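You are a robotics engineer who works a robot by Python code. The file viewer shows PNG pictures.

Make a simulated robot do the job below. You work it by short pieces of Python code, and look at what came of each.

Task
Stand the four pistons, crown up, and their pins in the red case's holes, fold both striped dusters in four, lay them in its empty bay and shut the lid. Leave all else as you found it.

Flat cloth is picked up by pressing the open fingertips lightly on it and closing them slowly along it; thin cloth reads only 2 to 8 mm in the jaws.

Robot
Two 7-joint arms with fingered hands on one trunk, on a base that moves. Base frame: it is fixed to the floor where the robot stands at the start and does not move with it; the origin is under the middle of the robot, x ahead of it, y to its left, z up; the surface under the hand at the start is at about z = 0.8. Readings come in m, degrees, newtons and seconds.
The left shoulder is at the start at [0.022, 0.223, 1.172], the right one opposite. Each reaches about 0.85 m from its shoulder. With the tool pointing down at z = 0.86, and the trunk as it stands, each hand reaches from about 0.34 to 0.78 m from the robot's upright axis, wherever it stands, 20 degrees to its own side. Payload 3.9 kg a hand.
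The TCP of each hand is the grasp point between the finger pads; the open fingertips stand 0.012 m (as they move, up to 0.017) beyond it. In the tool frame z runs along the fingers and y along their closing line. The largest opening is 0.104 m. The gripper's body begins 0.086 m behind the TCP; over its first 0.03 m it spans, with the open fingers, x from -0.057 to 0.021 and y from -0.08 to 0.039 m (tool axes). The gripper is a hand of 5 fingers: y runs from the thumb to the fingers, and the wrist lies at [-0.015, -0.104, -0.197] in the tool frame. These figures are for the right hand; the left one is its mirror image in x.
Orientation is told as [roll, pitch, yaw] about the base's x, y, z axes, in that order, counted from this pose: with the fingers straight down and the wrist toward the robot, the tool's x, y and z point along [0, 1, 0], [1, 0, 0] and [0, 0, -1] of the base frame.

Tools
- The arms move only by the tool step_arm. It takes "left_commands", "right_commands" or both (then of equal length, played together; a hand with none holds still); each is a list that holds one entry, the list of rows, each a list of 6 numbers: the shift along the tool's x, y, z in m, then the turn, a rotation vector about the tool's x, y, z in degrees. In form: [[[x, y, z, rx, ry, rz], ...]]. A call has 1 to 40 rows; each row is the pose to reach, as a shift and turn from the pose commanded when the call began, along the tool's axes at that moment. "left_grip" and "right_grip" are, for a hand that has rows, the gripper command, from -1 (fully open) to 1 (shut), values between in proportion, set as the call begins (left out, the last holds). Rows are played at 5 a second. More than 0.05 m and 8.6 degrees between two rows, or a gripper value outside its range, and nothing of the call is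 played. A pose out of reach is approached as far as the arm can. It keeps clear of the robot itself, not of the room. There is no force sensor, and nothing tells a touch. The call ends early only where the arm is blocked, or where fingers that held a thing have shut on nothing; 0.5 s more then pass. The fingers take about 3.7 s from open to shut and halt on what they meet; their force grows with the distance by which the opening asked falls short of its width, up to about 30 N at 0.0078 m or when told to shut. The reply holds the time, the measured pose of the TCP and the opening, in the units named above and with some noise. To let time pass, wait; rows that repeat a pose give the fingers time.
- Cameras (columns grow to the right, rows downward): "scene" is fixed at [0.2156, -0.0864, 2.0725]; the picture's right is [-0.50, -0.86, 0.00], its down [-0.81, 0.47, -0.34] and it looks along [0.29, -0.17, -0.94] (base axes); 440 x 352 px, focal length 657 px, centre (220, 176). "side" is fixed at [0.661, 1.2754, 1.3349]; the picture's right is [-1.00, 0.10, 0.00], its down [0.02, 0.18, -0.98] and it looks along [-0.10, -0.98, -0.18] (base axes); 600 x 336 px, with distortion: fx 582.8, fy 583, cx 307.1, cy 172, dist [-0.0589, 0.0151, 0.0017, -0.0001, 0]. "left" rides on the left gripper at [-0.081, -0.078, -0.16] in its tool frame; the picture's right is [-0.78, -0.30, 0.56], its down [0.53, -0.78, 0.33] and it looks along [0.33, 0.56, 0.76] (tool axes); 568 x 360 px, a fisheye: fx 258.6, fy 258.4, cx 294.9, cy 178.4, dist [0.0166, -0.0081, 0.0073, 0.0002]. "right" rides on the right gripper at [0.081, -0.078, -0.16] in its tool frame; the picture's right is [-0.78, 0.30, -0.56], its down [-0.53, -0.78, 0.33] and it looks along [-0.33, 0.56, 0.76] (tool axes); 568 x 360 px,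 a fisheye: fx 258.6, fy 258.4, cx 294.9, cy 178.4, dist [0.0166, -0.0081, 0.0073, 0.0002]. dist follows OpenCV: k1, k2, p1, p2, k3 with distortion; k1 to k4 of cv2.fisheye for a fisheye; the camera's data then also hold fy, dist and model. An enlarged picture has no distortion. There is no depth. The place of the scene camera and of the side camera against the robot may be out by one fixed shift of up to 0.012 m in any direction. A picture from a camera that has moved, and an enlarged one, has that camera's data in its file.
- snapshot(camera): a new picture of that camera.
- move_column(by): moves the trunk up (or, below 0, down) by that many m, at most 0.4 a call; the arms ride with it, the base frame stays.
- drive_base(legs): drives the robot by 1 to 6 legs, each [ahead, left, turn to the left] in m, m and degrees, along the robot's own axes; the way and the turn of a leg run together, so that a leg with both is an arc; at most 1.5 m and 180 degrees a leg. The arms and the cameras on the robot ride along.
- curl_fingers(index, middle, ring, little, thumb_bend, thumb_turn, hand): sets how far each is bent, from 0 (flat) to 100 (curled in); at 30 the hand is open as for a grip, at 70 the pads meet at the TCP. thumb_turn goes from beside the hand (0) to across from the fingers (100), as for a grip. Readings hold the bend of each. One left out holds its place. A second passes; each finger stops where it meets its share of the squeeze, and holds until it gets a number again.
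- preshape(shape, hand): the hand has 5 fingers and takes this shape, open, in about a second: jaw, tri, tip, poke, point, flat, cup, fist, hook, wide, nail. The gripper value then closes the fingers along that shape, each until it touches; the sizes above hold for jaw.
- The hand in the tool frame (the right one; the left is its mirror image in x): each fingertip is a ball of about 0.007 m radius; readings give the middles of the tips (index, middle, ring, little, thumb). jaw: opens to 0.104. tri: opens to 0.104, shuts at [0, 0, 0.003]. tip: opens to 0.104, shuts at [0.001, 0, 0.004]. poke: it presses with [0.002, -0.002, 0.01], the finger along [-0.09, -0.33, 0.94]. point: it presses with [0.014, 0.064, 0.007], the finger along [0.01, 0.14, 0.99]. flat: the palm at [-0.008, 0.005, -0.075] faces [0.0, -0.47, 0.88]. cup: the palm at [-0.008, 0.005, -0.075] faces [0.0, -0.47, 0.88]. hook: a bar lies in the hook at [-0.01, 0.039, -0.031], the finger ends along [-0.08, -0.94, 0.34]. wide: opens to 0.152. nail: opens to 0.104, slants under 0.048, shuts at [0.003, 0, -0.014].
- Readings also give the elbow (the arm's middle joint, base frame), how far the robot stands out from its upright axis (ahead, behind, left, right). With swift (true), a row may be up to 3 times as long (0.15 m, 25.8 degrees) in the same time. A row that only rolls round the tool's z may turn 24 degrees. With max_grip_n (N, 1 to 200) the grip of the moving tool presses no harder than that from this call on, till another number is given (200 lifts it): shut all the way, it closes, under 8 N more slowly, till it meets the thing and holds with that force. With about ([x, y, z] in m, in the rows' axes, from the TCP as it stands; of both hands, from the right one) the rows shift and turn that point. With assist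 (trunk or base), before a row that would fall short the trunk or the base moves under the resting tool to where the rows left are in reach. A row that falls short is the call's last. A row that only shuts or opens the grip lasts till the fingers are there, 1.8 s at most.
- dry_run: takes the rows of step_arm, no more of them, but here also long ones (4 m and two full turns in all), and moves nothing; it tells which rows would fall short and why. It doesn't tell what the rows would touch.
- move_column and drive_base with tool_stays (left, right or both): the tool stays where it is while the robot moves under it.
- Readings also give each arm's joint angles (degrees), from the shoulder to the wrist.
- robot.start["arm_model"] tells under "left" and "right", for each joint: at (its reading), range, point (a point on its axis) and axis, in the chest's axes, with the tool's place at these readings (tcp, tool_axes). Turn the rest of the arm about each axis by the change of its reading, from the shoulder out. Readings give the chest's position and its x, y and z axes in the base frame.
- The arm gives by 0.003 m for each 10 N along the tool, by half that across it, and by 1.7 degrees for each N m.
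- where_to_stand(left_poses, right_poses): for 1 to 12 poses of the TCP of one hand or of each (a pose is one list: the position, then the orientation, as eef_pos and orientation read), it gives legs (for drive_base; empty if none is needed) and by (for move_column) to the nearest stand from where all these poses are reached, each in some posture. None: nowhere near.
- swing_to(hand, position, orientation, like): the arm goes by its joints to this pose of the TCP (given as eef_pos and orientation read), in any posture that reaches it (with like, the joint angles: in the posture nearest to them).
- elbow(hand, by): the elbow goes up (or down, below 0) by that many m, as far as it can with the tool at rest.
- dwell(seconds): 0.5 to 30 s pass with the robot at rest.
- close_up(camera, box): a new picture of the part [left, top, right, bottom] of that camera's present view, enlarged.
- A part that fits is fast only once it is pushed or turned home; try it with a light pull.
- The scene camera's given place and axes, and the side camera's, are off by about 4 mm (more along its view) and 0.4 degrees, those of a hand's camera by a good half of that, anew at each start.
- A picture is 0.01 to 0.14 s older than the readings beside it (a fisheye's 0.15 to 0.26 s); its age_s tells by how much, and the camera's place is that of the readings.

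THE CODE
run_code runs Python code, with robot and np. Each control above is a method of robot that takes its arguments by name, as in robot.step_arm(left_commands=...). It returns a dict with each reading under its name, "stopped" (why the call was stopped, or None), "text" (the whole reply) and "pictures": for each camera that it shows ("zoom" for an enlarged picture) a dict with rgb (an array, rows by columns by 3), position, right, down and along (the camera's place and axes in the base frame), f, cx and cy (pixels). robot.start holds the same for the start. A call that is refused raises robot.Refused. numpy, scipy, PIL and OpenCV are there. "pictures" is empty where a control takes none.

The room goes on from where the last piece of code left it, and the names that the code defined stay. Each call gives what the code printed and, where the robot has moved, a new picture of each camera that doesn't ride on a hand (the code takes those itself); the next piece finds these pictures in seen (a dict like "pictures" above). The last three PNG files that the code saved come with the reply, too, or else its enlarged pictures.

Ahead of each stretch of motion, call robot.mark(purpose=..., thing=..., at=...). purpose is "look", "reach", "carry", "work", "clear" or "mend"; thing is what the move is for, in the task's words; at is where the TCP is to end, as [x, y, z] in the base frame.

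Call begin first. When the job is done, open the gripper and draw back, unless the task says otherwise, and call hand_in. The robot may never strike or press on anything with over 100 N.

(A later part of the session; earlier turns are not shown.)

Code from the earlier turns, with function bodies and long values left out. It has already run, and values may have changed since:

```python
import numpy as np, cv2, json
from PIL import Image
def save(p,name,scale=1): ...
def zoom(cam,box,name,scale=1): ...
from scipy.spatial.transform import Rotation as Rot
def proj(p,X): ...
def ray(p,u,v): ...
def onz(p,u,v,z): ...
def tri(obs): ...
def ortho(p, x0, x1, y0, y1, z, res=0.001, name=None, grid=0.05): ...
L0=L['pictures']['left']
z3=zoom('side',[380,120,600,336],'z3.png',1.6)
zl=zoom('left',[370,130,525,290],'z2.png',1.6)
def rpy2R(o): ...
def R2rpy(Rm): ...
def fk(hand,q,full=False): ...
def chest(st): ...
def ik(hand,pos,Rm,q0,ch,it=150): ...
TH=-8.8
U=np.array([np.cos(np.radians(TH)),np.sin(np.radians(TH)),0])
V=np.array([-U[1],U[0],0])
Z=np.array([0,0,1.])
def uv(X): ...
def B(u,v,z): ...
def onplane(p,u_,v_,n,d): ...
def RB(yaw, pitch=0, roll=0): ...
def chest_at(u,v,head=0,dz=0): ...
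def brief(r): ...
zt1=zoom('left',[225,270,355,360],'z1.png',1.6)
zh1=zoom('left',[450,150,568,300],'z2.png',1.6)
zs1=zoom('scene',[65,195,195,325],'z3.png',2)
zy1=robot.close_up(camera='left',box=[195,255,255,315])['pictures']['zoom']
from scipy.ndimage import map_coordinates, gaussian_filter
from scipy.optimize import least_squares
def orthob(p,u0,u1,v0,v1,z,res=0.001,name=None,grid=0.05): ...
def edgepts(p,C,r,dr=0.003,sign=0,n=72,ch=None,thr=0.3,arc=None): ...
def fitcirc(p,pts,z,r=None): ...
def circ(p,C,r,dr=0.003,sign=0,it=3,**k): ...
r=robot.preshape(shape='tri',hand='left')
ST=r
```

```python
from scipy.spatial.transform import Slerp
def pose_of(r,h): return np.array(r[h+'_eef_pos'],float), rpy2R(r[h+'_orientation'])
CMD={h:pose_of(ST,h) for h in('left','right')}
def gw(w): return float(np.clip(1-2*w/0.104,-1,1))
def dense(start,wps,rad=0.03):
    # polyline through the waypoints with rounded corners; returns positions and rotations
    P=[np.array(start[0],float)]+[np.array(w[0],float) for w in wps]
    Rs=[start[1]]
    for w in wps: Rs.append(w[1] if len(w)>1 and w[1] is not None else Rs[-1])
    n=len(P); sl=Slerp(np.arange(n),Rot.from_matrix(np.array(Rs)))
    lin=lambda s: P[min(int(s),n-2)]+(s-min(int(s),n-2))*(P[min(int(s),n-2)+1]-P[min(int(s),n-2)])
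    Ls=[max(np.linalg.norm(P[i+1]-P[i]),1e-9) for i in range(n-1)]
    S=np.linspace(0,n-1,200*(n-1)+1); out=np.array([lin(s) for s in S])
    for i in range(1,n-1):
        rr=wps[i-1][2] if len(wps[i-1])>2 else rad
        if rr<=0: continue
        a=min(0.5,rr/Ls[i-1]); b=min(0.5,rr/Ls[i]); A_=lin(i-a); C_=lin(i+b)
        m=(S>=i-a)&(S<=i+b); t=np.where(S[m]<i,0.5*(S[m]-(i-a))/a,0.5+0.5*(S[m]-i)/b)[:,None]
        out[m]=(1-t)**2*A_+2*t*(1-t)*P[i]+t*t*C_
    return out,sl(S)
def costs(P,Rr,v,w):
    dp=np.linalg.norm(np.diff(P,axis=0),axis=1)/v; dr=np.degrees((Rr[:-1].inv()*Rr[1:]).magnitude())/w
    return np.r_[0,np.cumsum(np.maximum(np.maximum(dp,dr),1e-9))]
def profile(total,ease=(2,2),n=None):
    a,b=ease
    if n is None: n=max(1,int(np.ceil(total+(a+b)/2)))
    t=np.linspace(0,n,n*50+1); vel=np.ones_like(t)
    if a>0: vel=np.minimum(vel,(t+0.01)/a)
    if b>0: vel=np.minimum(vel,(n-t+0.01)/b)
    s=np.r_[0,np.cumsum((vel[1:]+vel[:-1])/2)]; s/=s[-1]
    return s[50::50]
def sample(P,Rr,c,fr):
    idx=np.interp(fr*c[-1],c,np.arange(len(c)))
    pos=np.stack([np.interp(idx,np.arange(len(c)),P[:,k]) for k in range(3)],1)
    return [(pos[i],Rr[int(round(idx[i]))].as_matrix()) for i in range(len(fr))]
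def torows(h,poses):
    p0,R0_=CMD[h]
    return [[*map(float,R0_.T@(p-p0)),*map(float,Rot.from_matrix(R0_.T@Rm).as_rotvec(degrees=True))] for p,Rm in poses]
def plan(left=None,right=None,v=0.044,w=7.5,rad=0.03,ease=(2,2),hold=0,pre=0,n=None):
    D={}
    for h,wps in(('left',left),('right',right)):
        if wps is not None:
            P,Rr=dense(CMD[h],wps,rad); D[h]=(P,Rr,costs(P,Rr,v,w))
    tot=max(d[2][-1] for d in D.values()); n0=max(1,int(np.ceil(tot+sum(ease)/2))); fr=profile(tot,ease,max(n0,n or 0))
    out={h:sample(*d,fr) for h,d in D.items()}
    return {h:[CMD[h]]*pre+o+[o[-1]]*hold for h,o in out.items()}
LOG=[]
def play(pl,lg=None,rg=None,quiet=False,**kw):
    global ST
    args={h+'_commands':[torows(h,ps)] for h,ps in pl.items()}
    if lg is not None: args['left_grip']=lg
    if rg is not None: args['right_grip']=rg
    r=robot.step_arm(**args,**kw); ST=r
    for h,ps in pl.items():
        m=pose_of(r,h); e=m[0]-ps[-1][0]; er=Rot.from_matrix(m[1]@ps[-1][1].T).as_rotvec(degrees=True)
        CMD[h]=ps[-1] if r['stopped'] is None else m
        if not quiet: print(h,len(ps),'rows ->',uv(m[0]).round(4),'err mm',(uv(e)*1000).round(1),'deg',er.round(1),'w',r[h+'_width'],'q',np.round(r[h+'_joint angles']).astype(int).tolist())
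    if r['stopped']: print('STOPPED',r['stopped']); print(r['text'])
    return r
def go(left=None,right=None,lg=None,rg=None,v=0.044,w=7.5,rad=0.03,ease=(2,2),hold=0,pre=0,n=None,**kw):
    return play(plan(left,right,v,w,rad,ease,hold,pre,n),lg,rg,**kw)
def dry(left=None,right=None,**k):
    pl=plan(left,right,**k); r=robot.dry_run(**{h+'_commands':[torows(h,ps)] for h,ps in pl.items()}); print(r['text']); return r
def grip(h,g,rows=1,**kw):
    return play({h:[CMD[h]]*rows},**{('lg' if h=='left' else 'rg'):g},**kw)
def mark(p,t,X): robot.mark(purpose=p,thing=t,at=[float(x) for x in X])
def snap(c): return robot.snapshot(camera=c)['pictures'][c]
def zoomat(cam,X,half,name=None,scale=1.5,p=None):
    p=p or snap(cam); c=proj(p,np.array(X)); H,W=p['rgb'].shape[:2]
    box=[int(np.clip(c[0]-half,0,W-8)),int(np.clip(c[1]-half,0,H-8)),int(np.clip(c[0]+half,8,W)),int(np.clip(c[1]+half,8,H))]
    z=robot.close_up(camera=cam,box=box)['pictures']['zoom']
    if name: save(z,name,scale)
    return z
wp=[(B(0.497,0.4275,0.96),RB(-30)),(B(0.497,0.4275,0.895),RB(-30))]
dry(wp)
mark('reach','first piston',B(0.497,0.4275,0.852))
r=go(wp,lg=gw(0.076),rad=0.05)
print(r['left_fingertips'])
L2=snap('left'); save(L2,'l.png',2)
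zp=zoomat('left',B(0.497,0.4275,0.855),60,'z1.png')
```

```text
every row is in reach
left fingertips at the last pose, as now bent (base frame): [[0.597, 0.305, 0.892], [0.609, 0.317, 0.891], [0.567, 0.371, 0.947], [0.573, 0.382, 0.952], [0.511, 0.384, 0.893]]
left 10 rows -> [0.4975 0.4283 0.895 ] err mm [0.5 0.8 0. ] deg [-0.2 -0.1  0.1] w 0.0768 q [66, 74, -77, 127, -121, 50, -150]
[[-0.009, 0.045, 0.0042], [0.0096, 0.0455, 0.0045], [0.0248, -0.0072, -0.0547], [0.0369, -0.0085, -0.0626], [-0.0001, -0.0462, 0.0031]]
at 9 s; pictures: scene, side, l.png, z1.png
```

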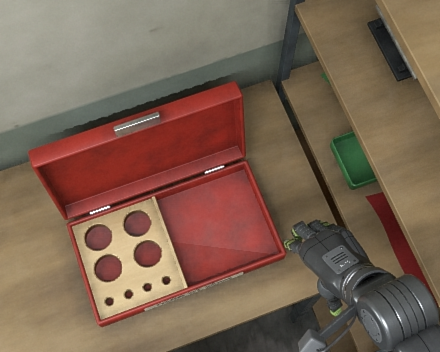

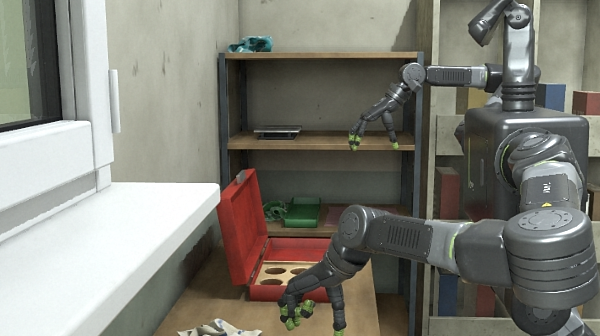

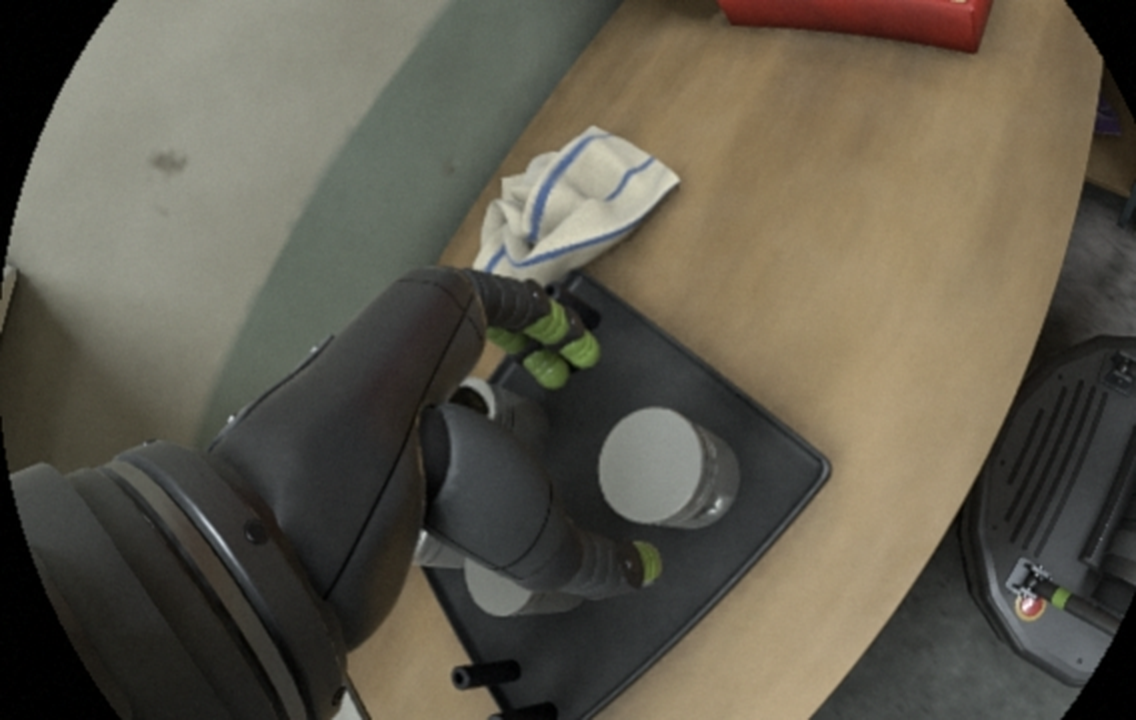

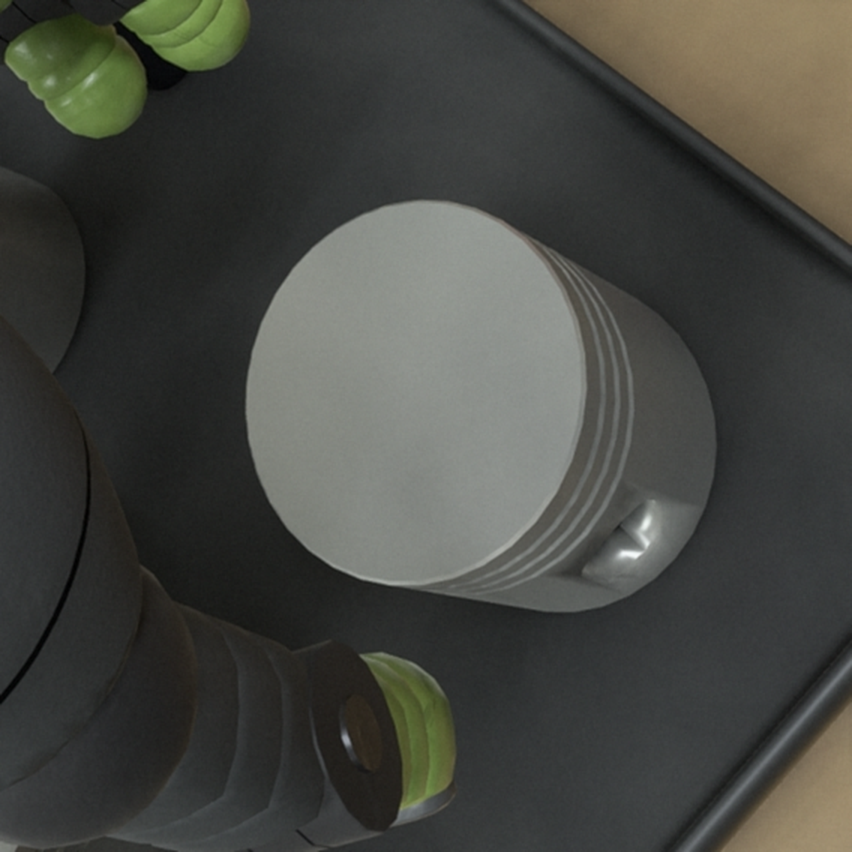

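```python
def fit3(views,C,r,free_r=True):
    def res(x):
        o=[]
        for p,pts in views:
            P=np.array([onz(p,a,b,x[2]) for a,b in pts]); o.append(np.linalg.norm(P[:,:2]-x[:2],axis=1)-(x[3] if free_r else r))
        return np.concatenate(o)*1000
    s=least_squares(res,[*C,r],loss='cauchy',f_scale=0.3,x_scale=0.001); return s.x[:3],s.x[3],float(np.median(np.abs(s.fun)))
C,r_,e,pts2=circ(zp,B(0.497,0.4275,0.855),0.0256,0.002,-1); print(uv(C),r_,e)
C1,r1,e1,pts1=circ(zt1,B(0.497,0.4275,0.855),0.0256,0.002,-1)
C0,r0,e0,pts0=circ(L0,B(0.497,0.4275,0.855),0.0256,0.002,-1)
X,rr,e=fit3([(zp,pts2),(zt1,pts1)],C,0.0256); print(uv(X),rr,e)
# check the camera against the fingertips
def tips(r,h): 
    p,Rm=pose_of(r,h); return np.array(r[h+'_fingertips'])@Rm.T+p
zf=zoomat('left',pose_of(ST,'left')[0],80)
im=np.ascontiguousarray(cv2.resize(zf['rgb'].astype(np.uint8),None,fx=1.6,fy=1.6,interpolation=cv2.INTER_CUBIC))
for t in tips(ST,'left'):
    c=proj(zf,t)*1.6; d=(t-zf['position'])@zf['along']; cv2.circle(im,(int(c[0]),int(c[1])),int(0.007*zf['f']/d*1.6),(255,0,0),1)
Image.fromarray(im).save('z1.png')
zpin=zoomat('left',B(0.505,0.59,0.85),40,'z2.png')
zw2_=zoomat('left',B(0.71,0.31,0.82),65,'z3.png')
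```

```text
[0.49822475 0.42698704 0.855     ] 0.025681838234570317 3.244575565172422e-05
[0.49752948 0.4267415  0.85619655] 0.025514006297620385 0.07621141065363227
at 9 s; pictures: z1.png, z2.png, z3.png
```

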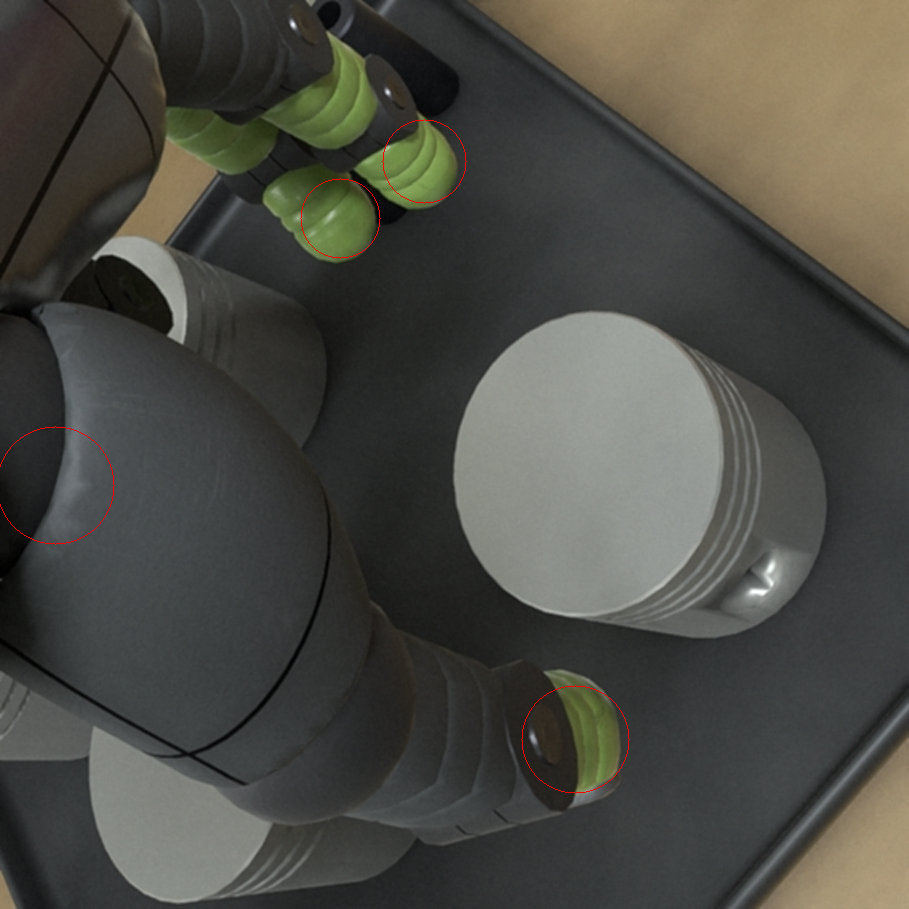

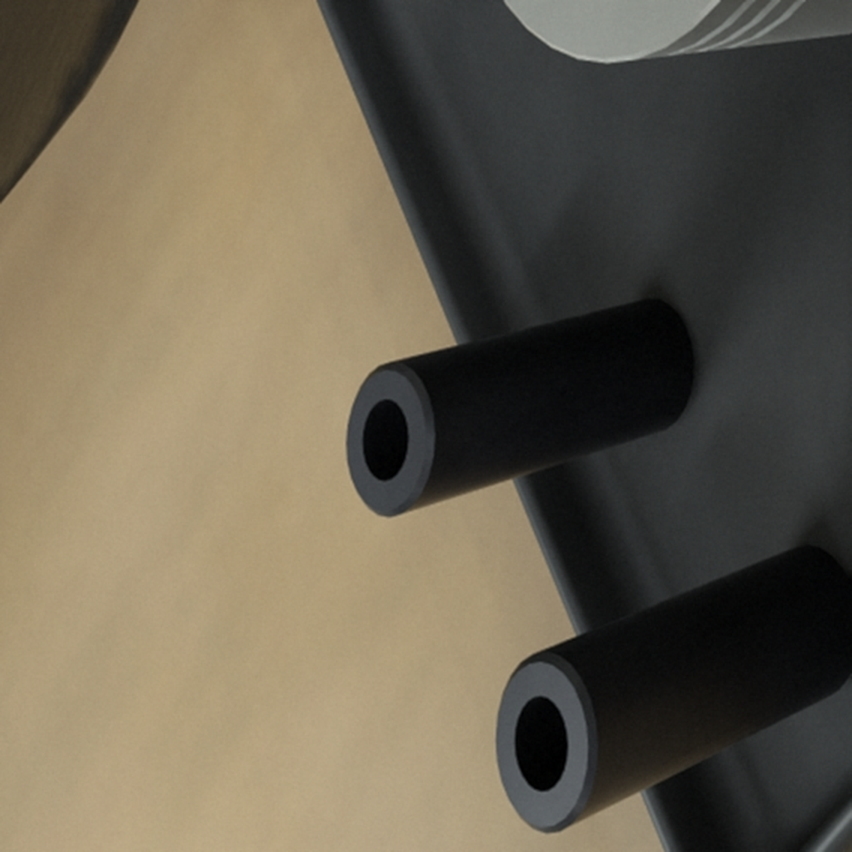

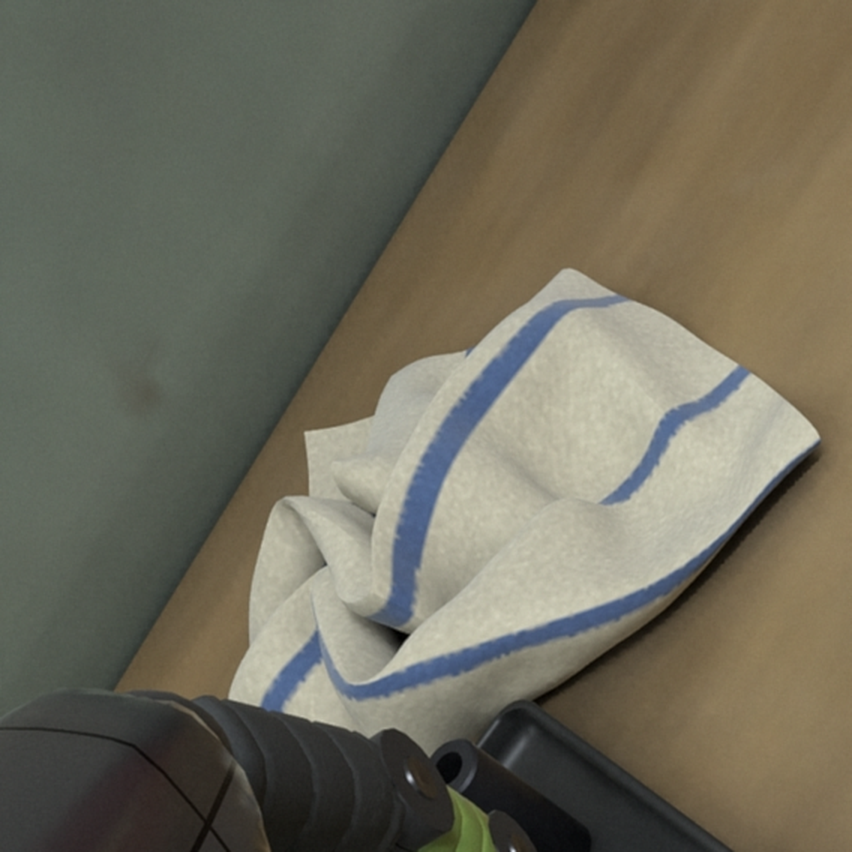

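```python
r=go([(B(0.4973,0.4262,0.848),RB(-30))],v=0.025,ease=(1,1.5))
r=grip('left',1,rows=1,max_grip_n=15)
print(r['left_fingertips'],r['left_bend'],r['time'])
zg=zoomat('left',B(0.497,0.4275,0.85),60,'z1.png')
```

```text
left 4 rows -> [0.4985 0.4273 0.8481] err mm [1.2 1.1 0.1] deg [-0.2 -0.1 -0. ] w 0.0768 q [60, 72, -79, 124, -128, 45, -148]
left 1 rows -> [0.4987 0.4274 0.8481] err mm [1.4 1.2 0.1] deg [-0.2 -0.1  0.1] w 0.0416 q [60, 72, -79, 124, -129, 45, -148]
[[-0.009, 0.0271, 0.0045], [0.0082, 0.0259, 0.0029], [0.0255, -0.0067, -0.0611], [0.0363, -0.0083, -0.0669], [-0.0001, -0.0325, 0.0022]] [54.0, 56.0, 99.0, 100.0, 53.0, 100.0] 12.4
at 12 s; pictures: scene, side, z1.png
```

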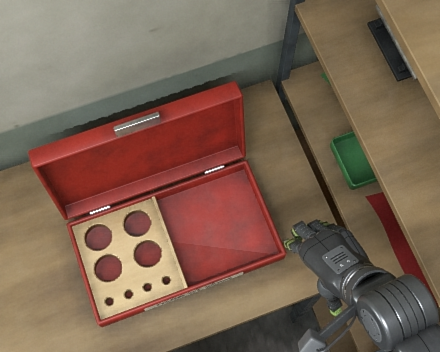

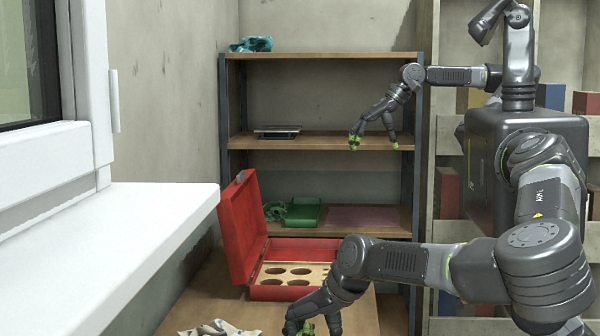

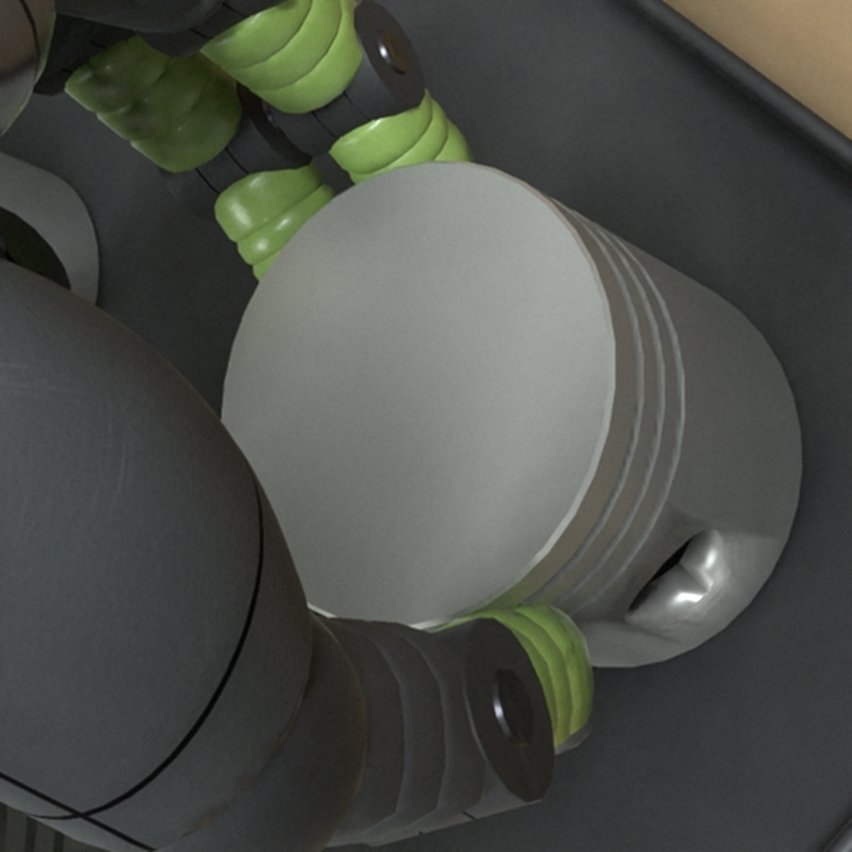

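```python
def axis_from(t): 
    a=Z+t[0]*U+t[1]*V; return a/np.linalg.norm(a)
def fit5(views,C,r,fixr=True):
    def res(x):
        n=axis_from(x[3:5]); o=[]
        for p,pts in views:
            P=np.array([onplane(p,a,b,n,n@x[:3]) for a,b in pts]); o.append(np.linalg.norm(P-x[:3],axis=1)-r)
        return np.concatenate(o)*1000
    s=least_squares(res,[*C,0,0],loss='cauchy',f_scale=0.08,x_scale=[.001,.001,.001,.01,.01]); return s.x[:3],axis_from(s.x[3:5]),np.degrees(s.x[3:5]),float(np.median(np.abs(s.fun)))
def drawcyl(p,C,n,r,h,name,pts=None,scale=1.5,extra=()):
    im=np.ascontiguousarray(cv2.resize(p['rgb'].astype(np.uint8),None,fx=scale,fy=scale,interpolation=cv2.INTER_CUBIC))
    for (C_,n_,r__,col) in [(C,n,r,(255,0,0)),(C-n*h,n,r,(0,255,255))]+list(extra):
        e1=np.cross(n_,V); e1/=np.linalg.norm(e1); e2=np.cross(n_,e1)
        for a in np.linspace(0,2*np.pi,60,endpoint=False):
            c=proj(p,C_+r__*(np.cos(a)*e1+np.sin(a)*e2))*scale
            if np.isfinite(c).all() and np.abs(c).max()<1e4: cv2.circle(im,(int(c[0]),int(c[1])),1,col,-1)
    if pts is not None:
        for c in pts*scale: cv2.circle(im,(int(c[0]),int(c[1])),2,(255,255,0),-1)
    Image.fromarray(im).save(name)
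print('free-standing', (lambda o:(uv(o[0]).round(4),o[2].round(2),o[3]))(fit5([(zp,pts2)],B(0.4975,0.4267,0.856),0.02555)))
C,r_,e,pts=circ(zg,B(0.4975,0.4267,0.856),0.0256,0.004,-1); print(uv(C),r_,e)
C5,n5,t5,e5=fit5([(zg,pts)],C,0.02555); print(uv(C5).round(4),t5.round(2),e5)
drawcyl(zg,C5,n5,0.026,0.050,'z1.png',pts)
drawcyl(zp,B(0.4975,0.4267,0.8562),Z,0.026,0.050,'z2.png',pts2)
```

```text
free-standing (array([0.4975, 0.4268, 0.8564]), array([0.34, 0.03]), 0.021357381383155585)
[0.4964526  0.42624332 0.856     ] 0.02549776993839156 6.492594840352625e-05
[0.4964 0.4263 0.8561] [ 0.28 -0.07] 0.0431302182299087
at 12 s; pictures: z1.png, z2.png
```

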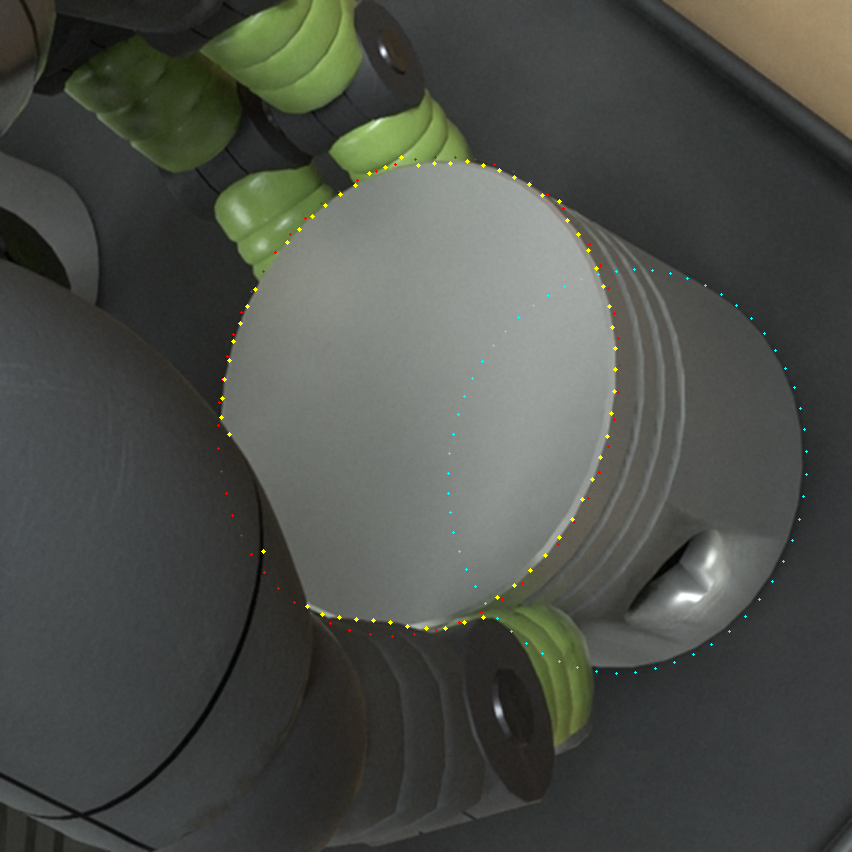

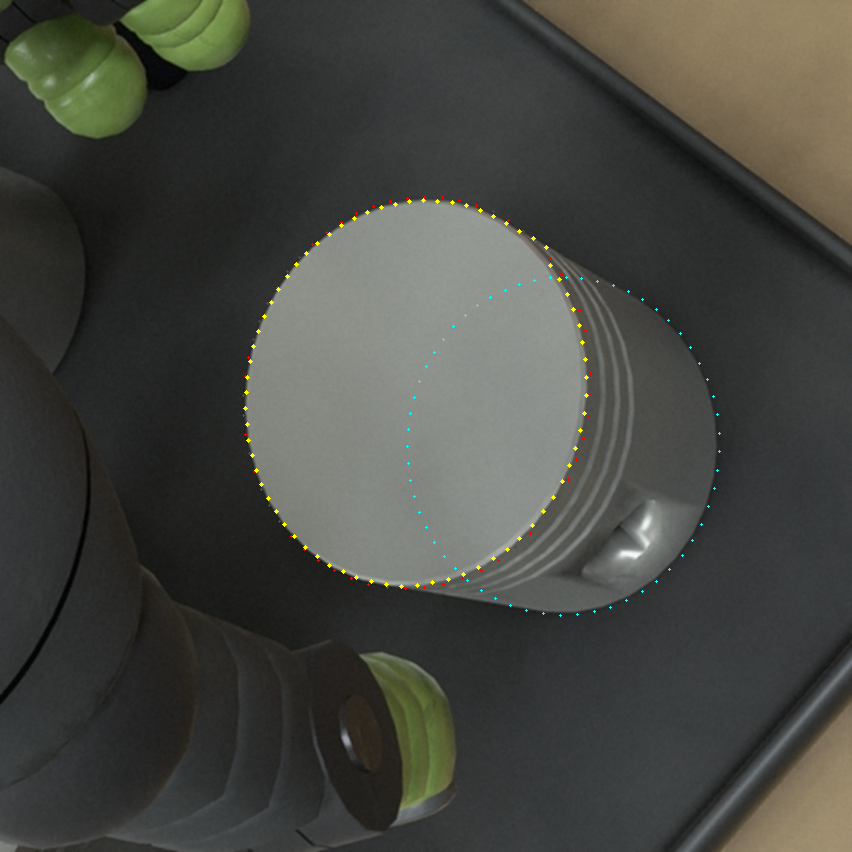

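```python
def sync(h,r=None,gain=1.0):
    m=pose_of(r or ST,h); d=Rot.from_matrix(m[1]@CMD[h][1].T).as_rotvec()
    CMD[h]=(m[0],Rot.from_rotvec(gain*d).as_matrix()@CMD[h][1])
sync('left')
HS=dict(p1=(0.4887,0.0695),p2=(0.4883,0.0315),p3=(0.4878,-0.0066),p4=(0.4874,-0.0447),BL=(0.6156,0.0510),BR=(0.6146,-0.0291),FL=(0.5505,0.0518),FR=(0.5496,-0.0284))
wp=[(B(0.4985,0.4274,0.925),RB(-30)),(B(0.575,0.08,0.925),RB(-42)),(B(0.621,-0.030,0.915),RB(-45),0.02),(B(0.621,-0.030,0.885),RB(-45))]
dry(wp)
mark('carry','first piston',B(0.621,-0.030,0.85))
r=go(wp,rad=0.04)
print(r['left_fingertips'])
L3=snap('left'); save(L3,'l.png',2)
zg=zoomat('left',B(0.62,-0.03,0.885),60,'z1.png')
zh=zoomat('left',B(0.53,0.01,0.825),90,'z2.png')
```

```text
every row is in reach
left fingertips at the last pose, as now bent (base frame): [[0.616, -0.152, 0.88], [0.629, -0.141, 0.88], [0.623, -0.105, 0.945], [0.631, -0.098, 0.951], [0.587, -0.098, 0.881]]
left 15 rows -> [ 0.6193 -0.0304  0.8837] err mm [-1.7 -0.4 -1.3] deg [0.1 0.1 0.1] w 0.0406 q [80, -10, -90, 59, -120, 53, -149]
[[-0.009, 0.0271, 0.0045], [0.0086, 0.0257, 0.0038], [0.0255, -0.0054, -0.0645], [0.0371, -0.0054, -0.0712], [-0.0001, -0.0325, 0.0022]]
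at 17 s; pictures: scene, side, l.png, z1.png, z2.png
```

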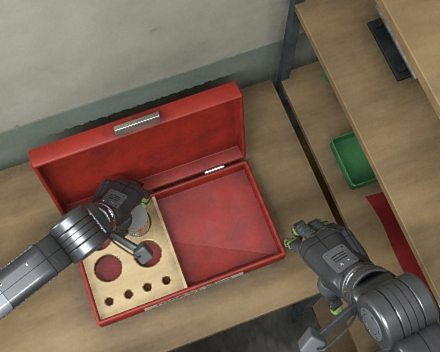

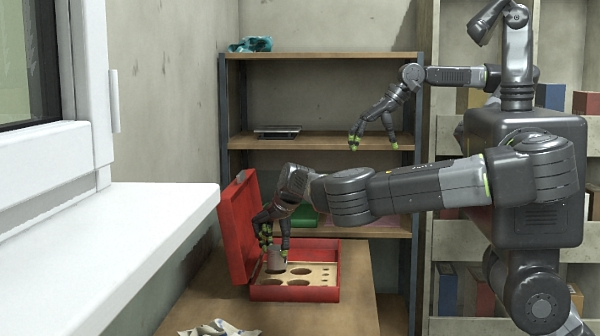

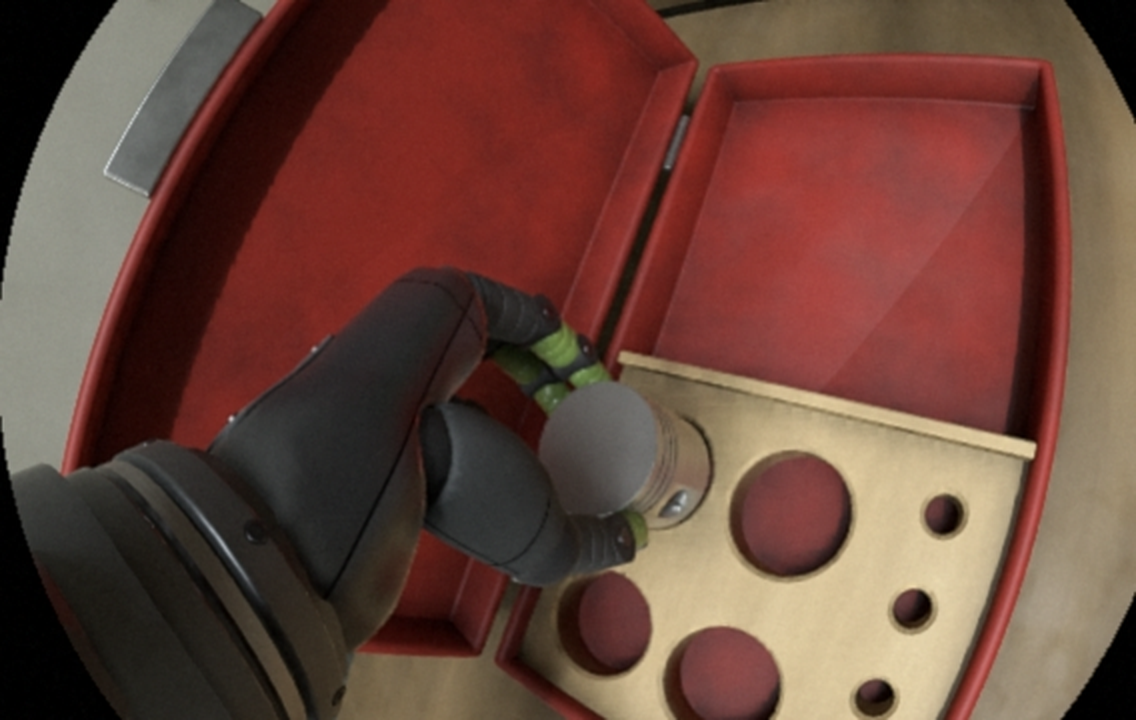

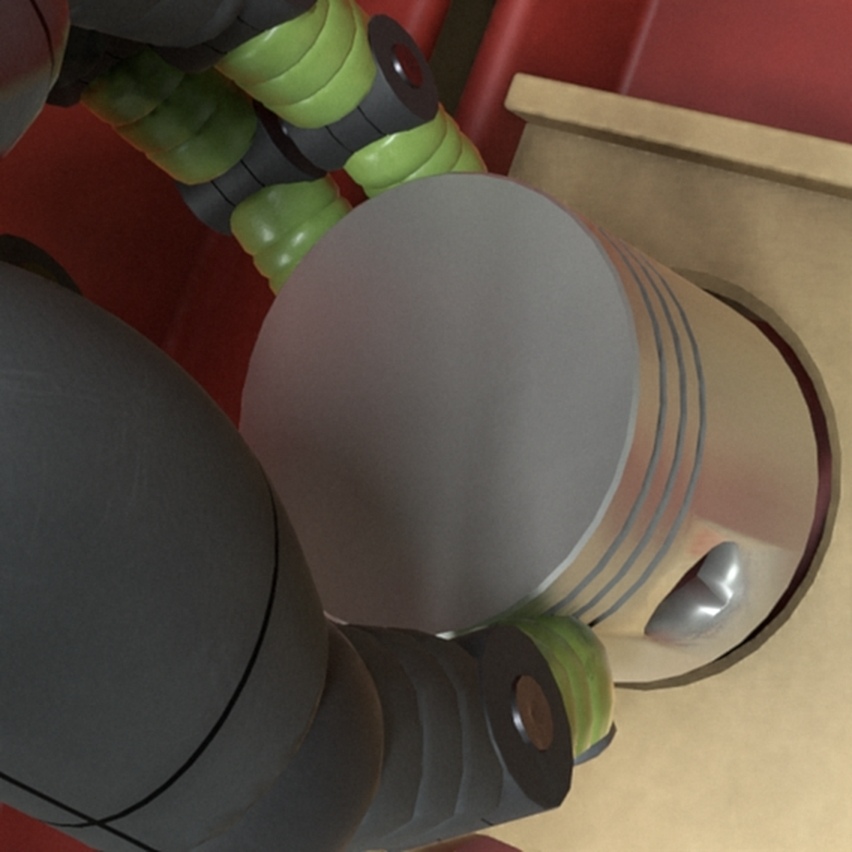

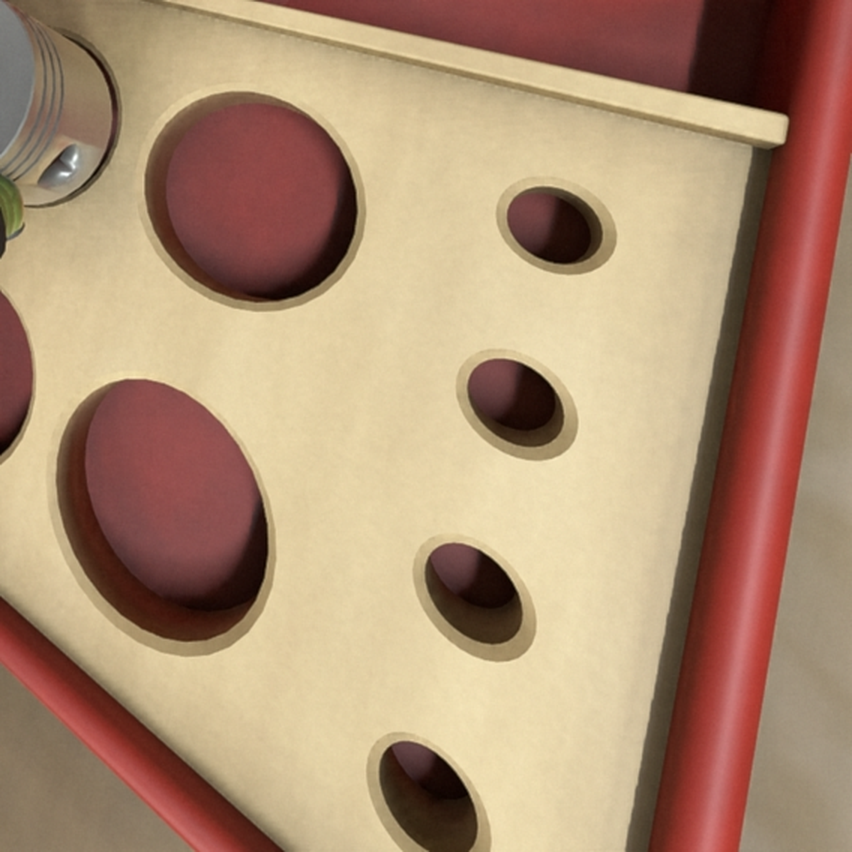

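```python
HM={}
for n in('p1','p2','p3','p4','FR','FL'):
    r0=0.008 if n[0]=='p' else 0.027
    obs=[]
    for p in (zh,zl,zh1):
        C,r_,e,pts=circ(p,B(HS[n][0]+0.005,HS[n][1]-0.001,0.823),r0,0.002,1,ch=[0,1,0]); obs.append((p,pts))
        print(n,uv(C).round(4),round(r_,4),round(e,5),end=' | ')
    X,rr,e=fit3(obs,C,r0); print(' 3D',uv(X).round(4),round(rr,4),round(e,2)); HM[n]=X
pc=pose_of(ST,'left')[0]
C,r_,e,pts=circ(zg,pc+B(-0.002,0,0.006),0.0256,0.003,0,ch=[1,-1,0]); 
def crown(p,C0):
    # edge points of the crown from the strongest colour edge near a guess, refined in 5 DOF
    im=np.asarray(p['rgb']).astype(float); g=np.stack([gaussian_filter(im[...,k],0.8) for k in range(3)],-1)
    C=np.array(C0); n=Z.copy()
    for dr in(0.0035,0.0015,0.0008):
        e1=np.cross(n,V); e1/=np.linalg.norm(e1); e2=np.cross(n,e1); rs=np.linspace(0.02555-dr,0.02555+dr,61); out=[]
        for a in np.linspace(0,2*np.pi,120,endpoint=False):
            px=proj(p,C[None]+rs[:,None]*(np.cos(a)*e1+np.sin(a)*e2)[None])
            pr=np.stack([map_coordinates(g[...,k],[px[:,1]-.5,px[:,0]-.5],order=3,prefilter=False) for k in range(3)],-1)
            s=np.linalg.norm(np.gradient(pr,axis=0),axis=1); i=int(np.argmax(s[2:-2]))+2
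            w=np.clip(s[max(0,i-4):i+5]-0.5*s[i],0,None); out.append((px[max(0,i-4):i+5]*w[:,None]).sum(0)/w.sum())
        pts=np.array(out); C,n,t,e=fit5([(p,pts)],C,0.02555)
    return C,n,t,e,pts
C5,n5,t5,e5,pts=crown(zg,pc+B(-0.002,0,0.006)); print('crown',uv(C5).round(4),t5.round(2),e5,'bottom',uv(C5-0.0495*n5).round(4),'tcp',uv(pc).round(4))
hBR=HM['FR']+B(0.065,-0.0007,0)
drawcyl(zg,C5,n5,0.026,0.0495,'z1.png',pts,extra=[(hBR,Z,0.027,(0,255,0))])
zsd=zoomat('side',B(0.62,-0.03,0.86),35,'z2.png')
zsc=zoomat('scene',B(0.62,-0.03,0.86),35,'z3.png',2)
```

```text
p1 [0.4955 0.0681 0.823 ] 0.0081 3e-05 | p1 [0.4944 0.068  0.823 ] 0.0079 3e-05 | p1 [0.4936 0.0666 0.823 ] 0.008 4e-05 |  3D [0.4942 0.0675 0.8271] 0.0079 0.15
p2 [0.4953 0.0296 0.823 ] 0.0081 3e-05 | p2 [0.4942 0.0298 0.823 ] 0.0079 3e-05 | p2 [0.4934 0.0283 0.823 ] 0.008 8e-05 |  3D [0.494  0.0296 0.8271] 0.0079 0.18
p3 [ 0.495 -0.009  0.823] 0.0081 3e-05 | p3 [ 0.4939 -0.0085  0.823 ] 0.0079 2e-05 | p3 [ 0.4931 -0.01    0.823 ] 0.008 6e-05 |  3D [ 0.4937 -0.0083  0.8274] 0.0079 0.18
p4 [ 0.4937 -0.047   0.823 ] 0.0092 0.00022 | p4 [ 0.4937 -0.0467  0.823 ] 0.008 2e-05 | p4 [ 0.4928 -0.0483  0.823 ] 0.008 6e-05 |  3D [ 0.4934 -0.0459  0.8281] 0.008 0.14
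FR [ 0.5569 -0.0301  0.823 ] 0.0281 0.00024 | FR [ 0.5561 -0.03    0.823 ] 0.0269 4e-05 | FR [ 0.5553 -0.0315  0.823 ] 0.027 7e-05 |  3D [ 0.5553 -0.0295  0.8275] 0.0267 0.18
FL [0.5582 0.0504 0.823 ] 0.0272 3e-05 | FL [0.5566 0.0505 0.823 ] 0.0269 4e-05 | FL [0.5558 0.0492 0.823 ] 0.027 8e-05 |  3D [0.5559 0.0502 0.8267] 0.0267 0.2
crown [ 0.6172 -0.0308  0.8893] [-1.27 -0.87] 0.13622386526887692 bottom [ 0.6183 -0.03    0.8398] tcp [ 0.6193 -0.0304  0.8837]
at 17 s; pictures: z1.png, z2.png, z3.png
```

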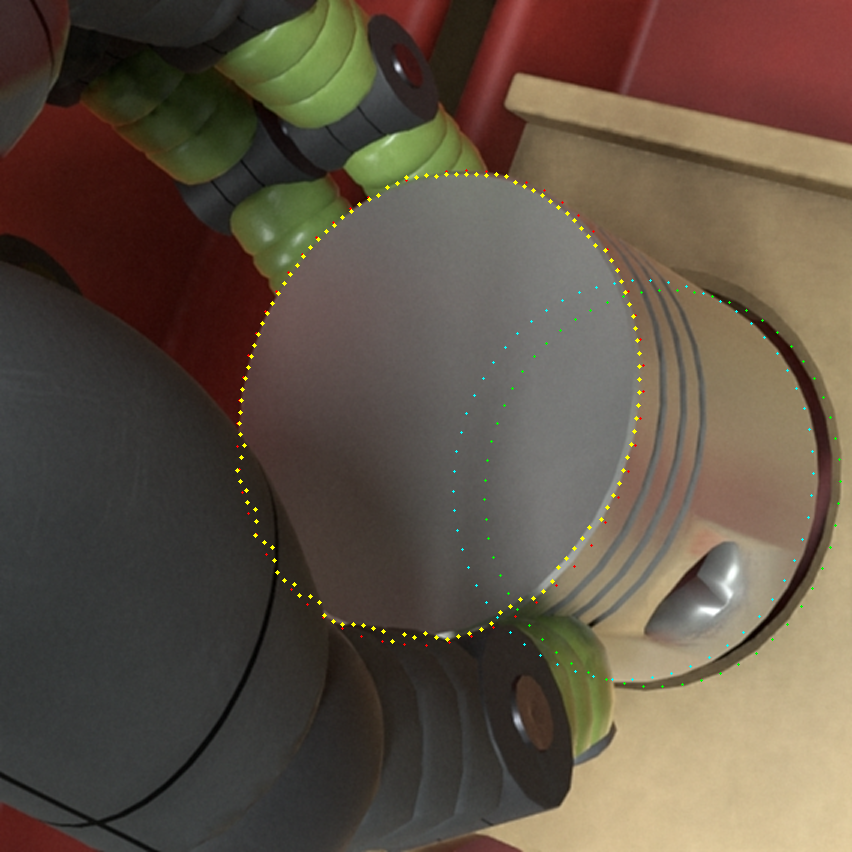

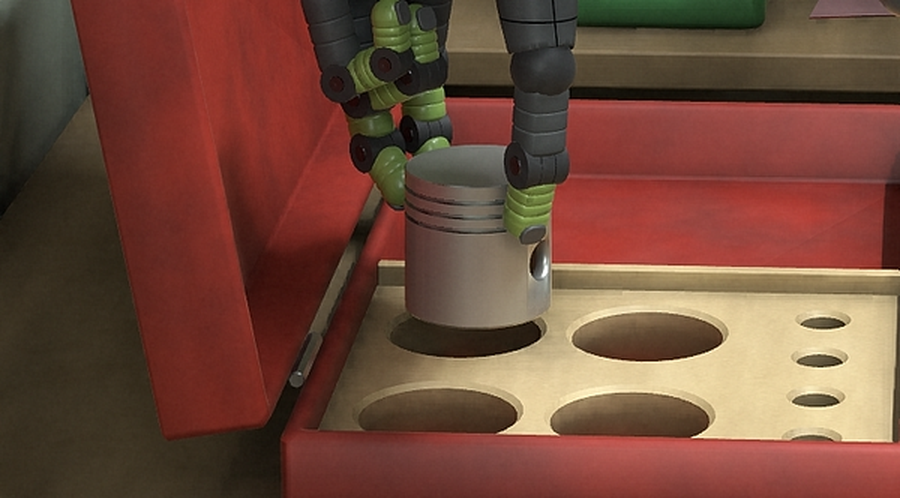

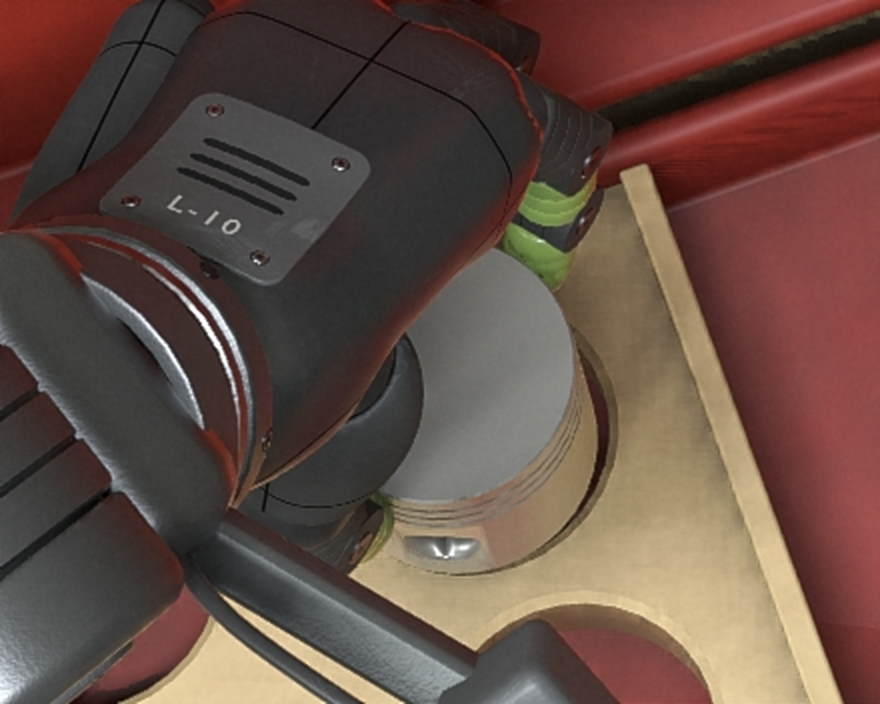

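```python
def smooth(p):
    if '_g' not in p: p['_g']=np.stack([gaussian_filter(np.asarray(p['rgb']).astype(float)[...,k],0.8) for k in range(3)],-1)
    return p['_g']
def rimpts(p,C,n,r,dr,angs,ref):
    g=smooth(p); e1=ref-(ref@n)*n; e1/=np.linalg.norm(e1); e2=np.cross(n,e1); rs=np.linspace(r-dr,r+dr,61); out=[]
    for a in np.radians(angs):
        px=proj(p,C[None]+rs[:,None]*(np.cos(a)*e1+np.sin(a)*e2)[None])
        if px.min()<1 or px[:,0].max()>g.shape[1]-1 or px[:,1].max()>g.shape[0]-1: continue
        pr=np.stack([map_coordinates(g[...,k],[px[:,1]-.5,px[:,0]-.5],order=3,prefilter=False) for k in range(3)],-1)
        s=np.linalg.norm(np.gradient(pr,axis=0),axis=1); i=int(np.argmax(s[2:-2]))+2
        w=np.clip(s[max(0,i-4):i+5]-0.5*s[i],0,None); out.append((px[max(0,i-4):i+5]*w[:,None]).sum(0)/max(w.sum(),1e-9))
    return np.array(out)
def piston_pose(p,C0,H=0.0495,RT=0.02555,RBt=0.0257,top=np.arange(-45,150,3),bot=np.arange(-45,80,3),drs=(0.003,0.0012,0.0007)):
    C=np.array(C0); n=Z.copy(); ref=p['position']-C; ref[2]=0
    for k,dr in enumerate(drs):
        a=rimpts(p,C,n,RT,dr,top,ref); b=rimpts(p,C-H*n,n,RBt,min(dr,0.0009),bot,ref) if k>0 else np.zeros((0,2))
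        def res(x):
            n=axis_from(x[3:5]); o=[]
            for pts,c,r in((a,x[:3],RT),(b,x[:3]-H*n,RBt)):
                if len(pts): P=np.array([onplane(p,i,j,n,n@c) for i,j in pts]); o.append(np.linalg.norm(P-c,axis=1)-r)
            return np.concatenate(o)*1000
        s=least_squares(res,[*C,n@U,n@V],loss='cauchy',f_scale=0.08,x_scale=[.001,.001,.001,.01,.01]); C=s.x[:3]; n=axis_from(s.x[3:5])
    return C,n,np.degrees(s.x[3:5]),float(np.median(np.abs(s.fun))),np.r_[a,b]
# height of a piston from the free-standing picture
Cf=B(0.4975,0.4267,0.8562); ref=zp['position']-Cf; ref[2]=0
b=rimpts(zp,Cf-0.0495*Z,Z,0.0257,0.001,np.arange(-70,80,3),ref)
s=least_squares(lambda x:[1000*(np.linalg.norm(onz(zp,i,j,Cf[2]-x[0])[:2]-Cf[:2])-x[1]) for i,j in b],[0.0495,0.0257],loss='cauchy',f_scale=0.1,x_scale=0.001); print('H,r',s.x)
PH,PR=s.x
C5,n5,t5,e5,pts=piston_pose(zg,C5,PH,RBt=PR,top=np.arange(-50,215,3)); print('crown',uv(C5).round(4),t5.round(2),e5,'bottom',uv(C5-PH*n5).round(4))
drawcyl(zg,C5,n5,0.026,PH,'z1.png',pts)
# hole plane in this very picture
for n in('p1','p2','p3','FL'):
    r0=0.008 if n[0]=='p' else 0.027
    C,r_,e,pts=circ(zh,HM[n]*[1,1,0]+[0,0,0.826],r0,0.001,1,ch=[0,1,0]); print(n,uv(C).round(4),round(r_,4),round(e,5))
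# side camera: local shift from the holes, then the piston's outline
for n,px in dict(FR=(647,335),p4=(822,322),p3=(820,359)).items():
    X=HM[n]; print(n,(proj(zsd,X)*1.5).round(1),px)
print('piston bottom in side',proj(zsd,C5-PH*n5)*1.5,'crown',proj(zsd,C5)*1.5,'hole BR',proj(zsd,hBR)*1.5)
```

```text
H,r [0.04951295 0.02561494]
crown [ 0.6161 -0.0308  0.8909] [-0.27 -1.08] 0.04028928453830502 bottom [ 0.6163 -0.0299  0.8414]
p1 [0.4957 0.0667 0.826 ] 0.008 3e-05
p2 [0.4954 0.0287 0.826 ] 0.008 3e-05
p3 [ 0.4943 -0.0084  0.826 ] 0.0092 0.00022
FL [0.5569 0.0506 0.826 ] 0.028 0.00023
FR [639.4 340.9] (647, 335)
p4 [815.4 326.8] (822, 322)
p3 [811.6 365.8] (820, 359)
piston bottom in side [467.64551897 299.62142496] crown [467.22613742 164.56556242] hole BR [456.8519517 336.6889769]
at 17 s; pictures: z1.png
```

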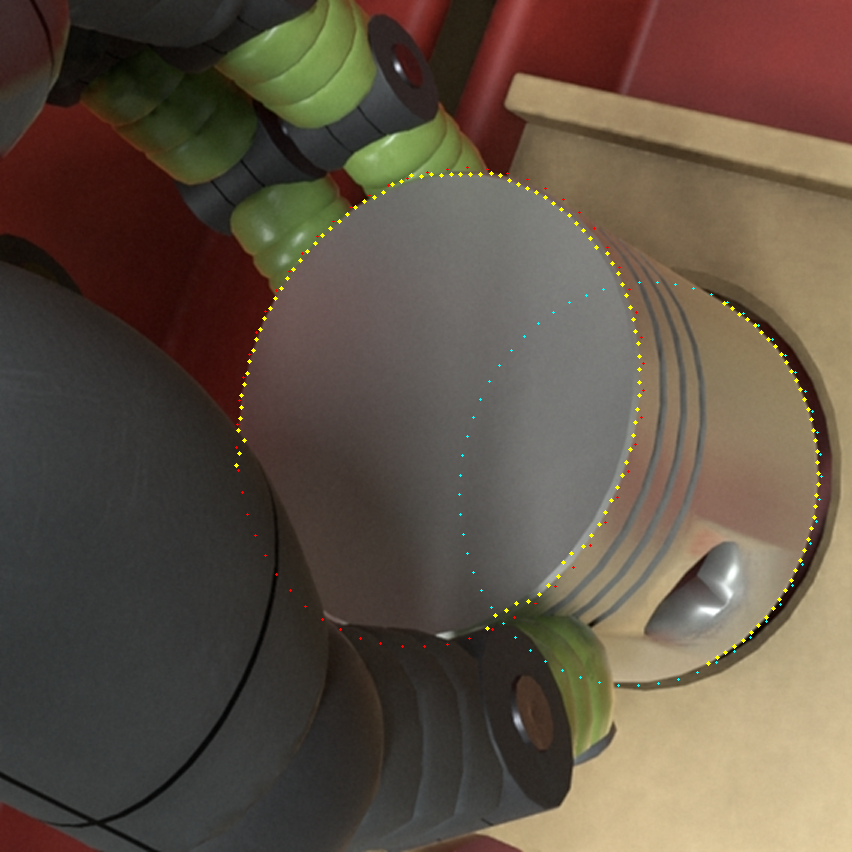

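```python
Cfl=B(0.5572,0.0500,0.826)
for px in [(86,470),(120,565),(200,609)]:
    s=least_squares(lambda x:1000*(np.linalg.norm(onz(zh,px[0]/1.5,px[1]/1.5,x[0])[:2]-Cfl[:2])-0.027),[0.806],x_scale=0.001); print('floor z',s.x)
for px in [(167,190),(185,260)]:
    s=least_squares(lambda x:1000*(np.linalg.norm(onz(zh,px[0]/1.5,px[1]/1.5,x[0])[:2]-B(0.556,-0.0303,0)[:2])-0.027),[0.806],x_scale=0.001); print('floor z',s.x)
print(uv(onz(zh,500/1.5,607/1.5,0.806)))
```

```text
floor z [0.805524]
floor z [0.80671667]
floor z [0.80214186]
floor z [0.80789511]
floor z [0.81505058]
[0.48940278 0.03400714 0.806     ]
at 17 s; pictures: none, as the robot has not moved
```

```python
def place_path(bottom,n,target,zfloor,ztop=0.828):
    # returns waypoints that bring the held part upright over the hole, then down to its floor
    p0,R0_=pose_of(ST,'left'); ax=np.cross(n,Z); dR=Rot.from_rotvec(ax).as_matrix()
    off=dR@(p0-bottom); Rn=dR@CMD['left'][1]
    t=np.array(target,float)
    return [(np.r_[t[:2],max(ztop+0.005,bottom[2]-0.008)]+off,Rn,0.003),(np.r_[t[:2],zfloor]+off,Rn)]
sync('left')
wp=place_path(C5-PH*n5,n5,B(0.6206,-0.0309,0),0.8072)
r=go(wp,v=0.009,ease=(1,1))
pc=pose_of(ST,'left')[0]
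zg=zoomat('left',pc,60)
C5,n5,t5,e5,pts=crown(zg,pc+B(-0.003,0,0.007)); print('crown',uv(C5).round(4),t5.round(2),e5)
drawcyl(zg,C5,n5,0.026,PH,'z1.png',pts)
zsd=zoomat('side',B(0.62,-0.03,0.85),35,'z2.png')
```

```text
left 5 rows -> [ 0.6234 -0.0314  0.8518] err mm [-0.4 -0.8  2.3] deg [ 0.1  0.1 -0. ] w 0.0409 q [77, -11, -91, 55, -120, 49, -150]
crown [ 0.6213 -0.0317  0.8579] [-0.77  0.38] 0.1293470319683812
at 18 s; pictures: scene, side, z1.png, z2.png
```

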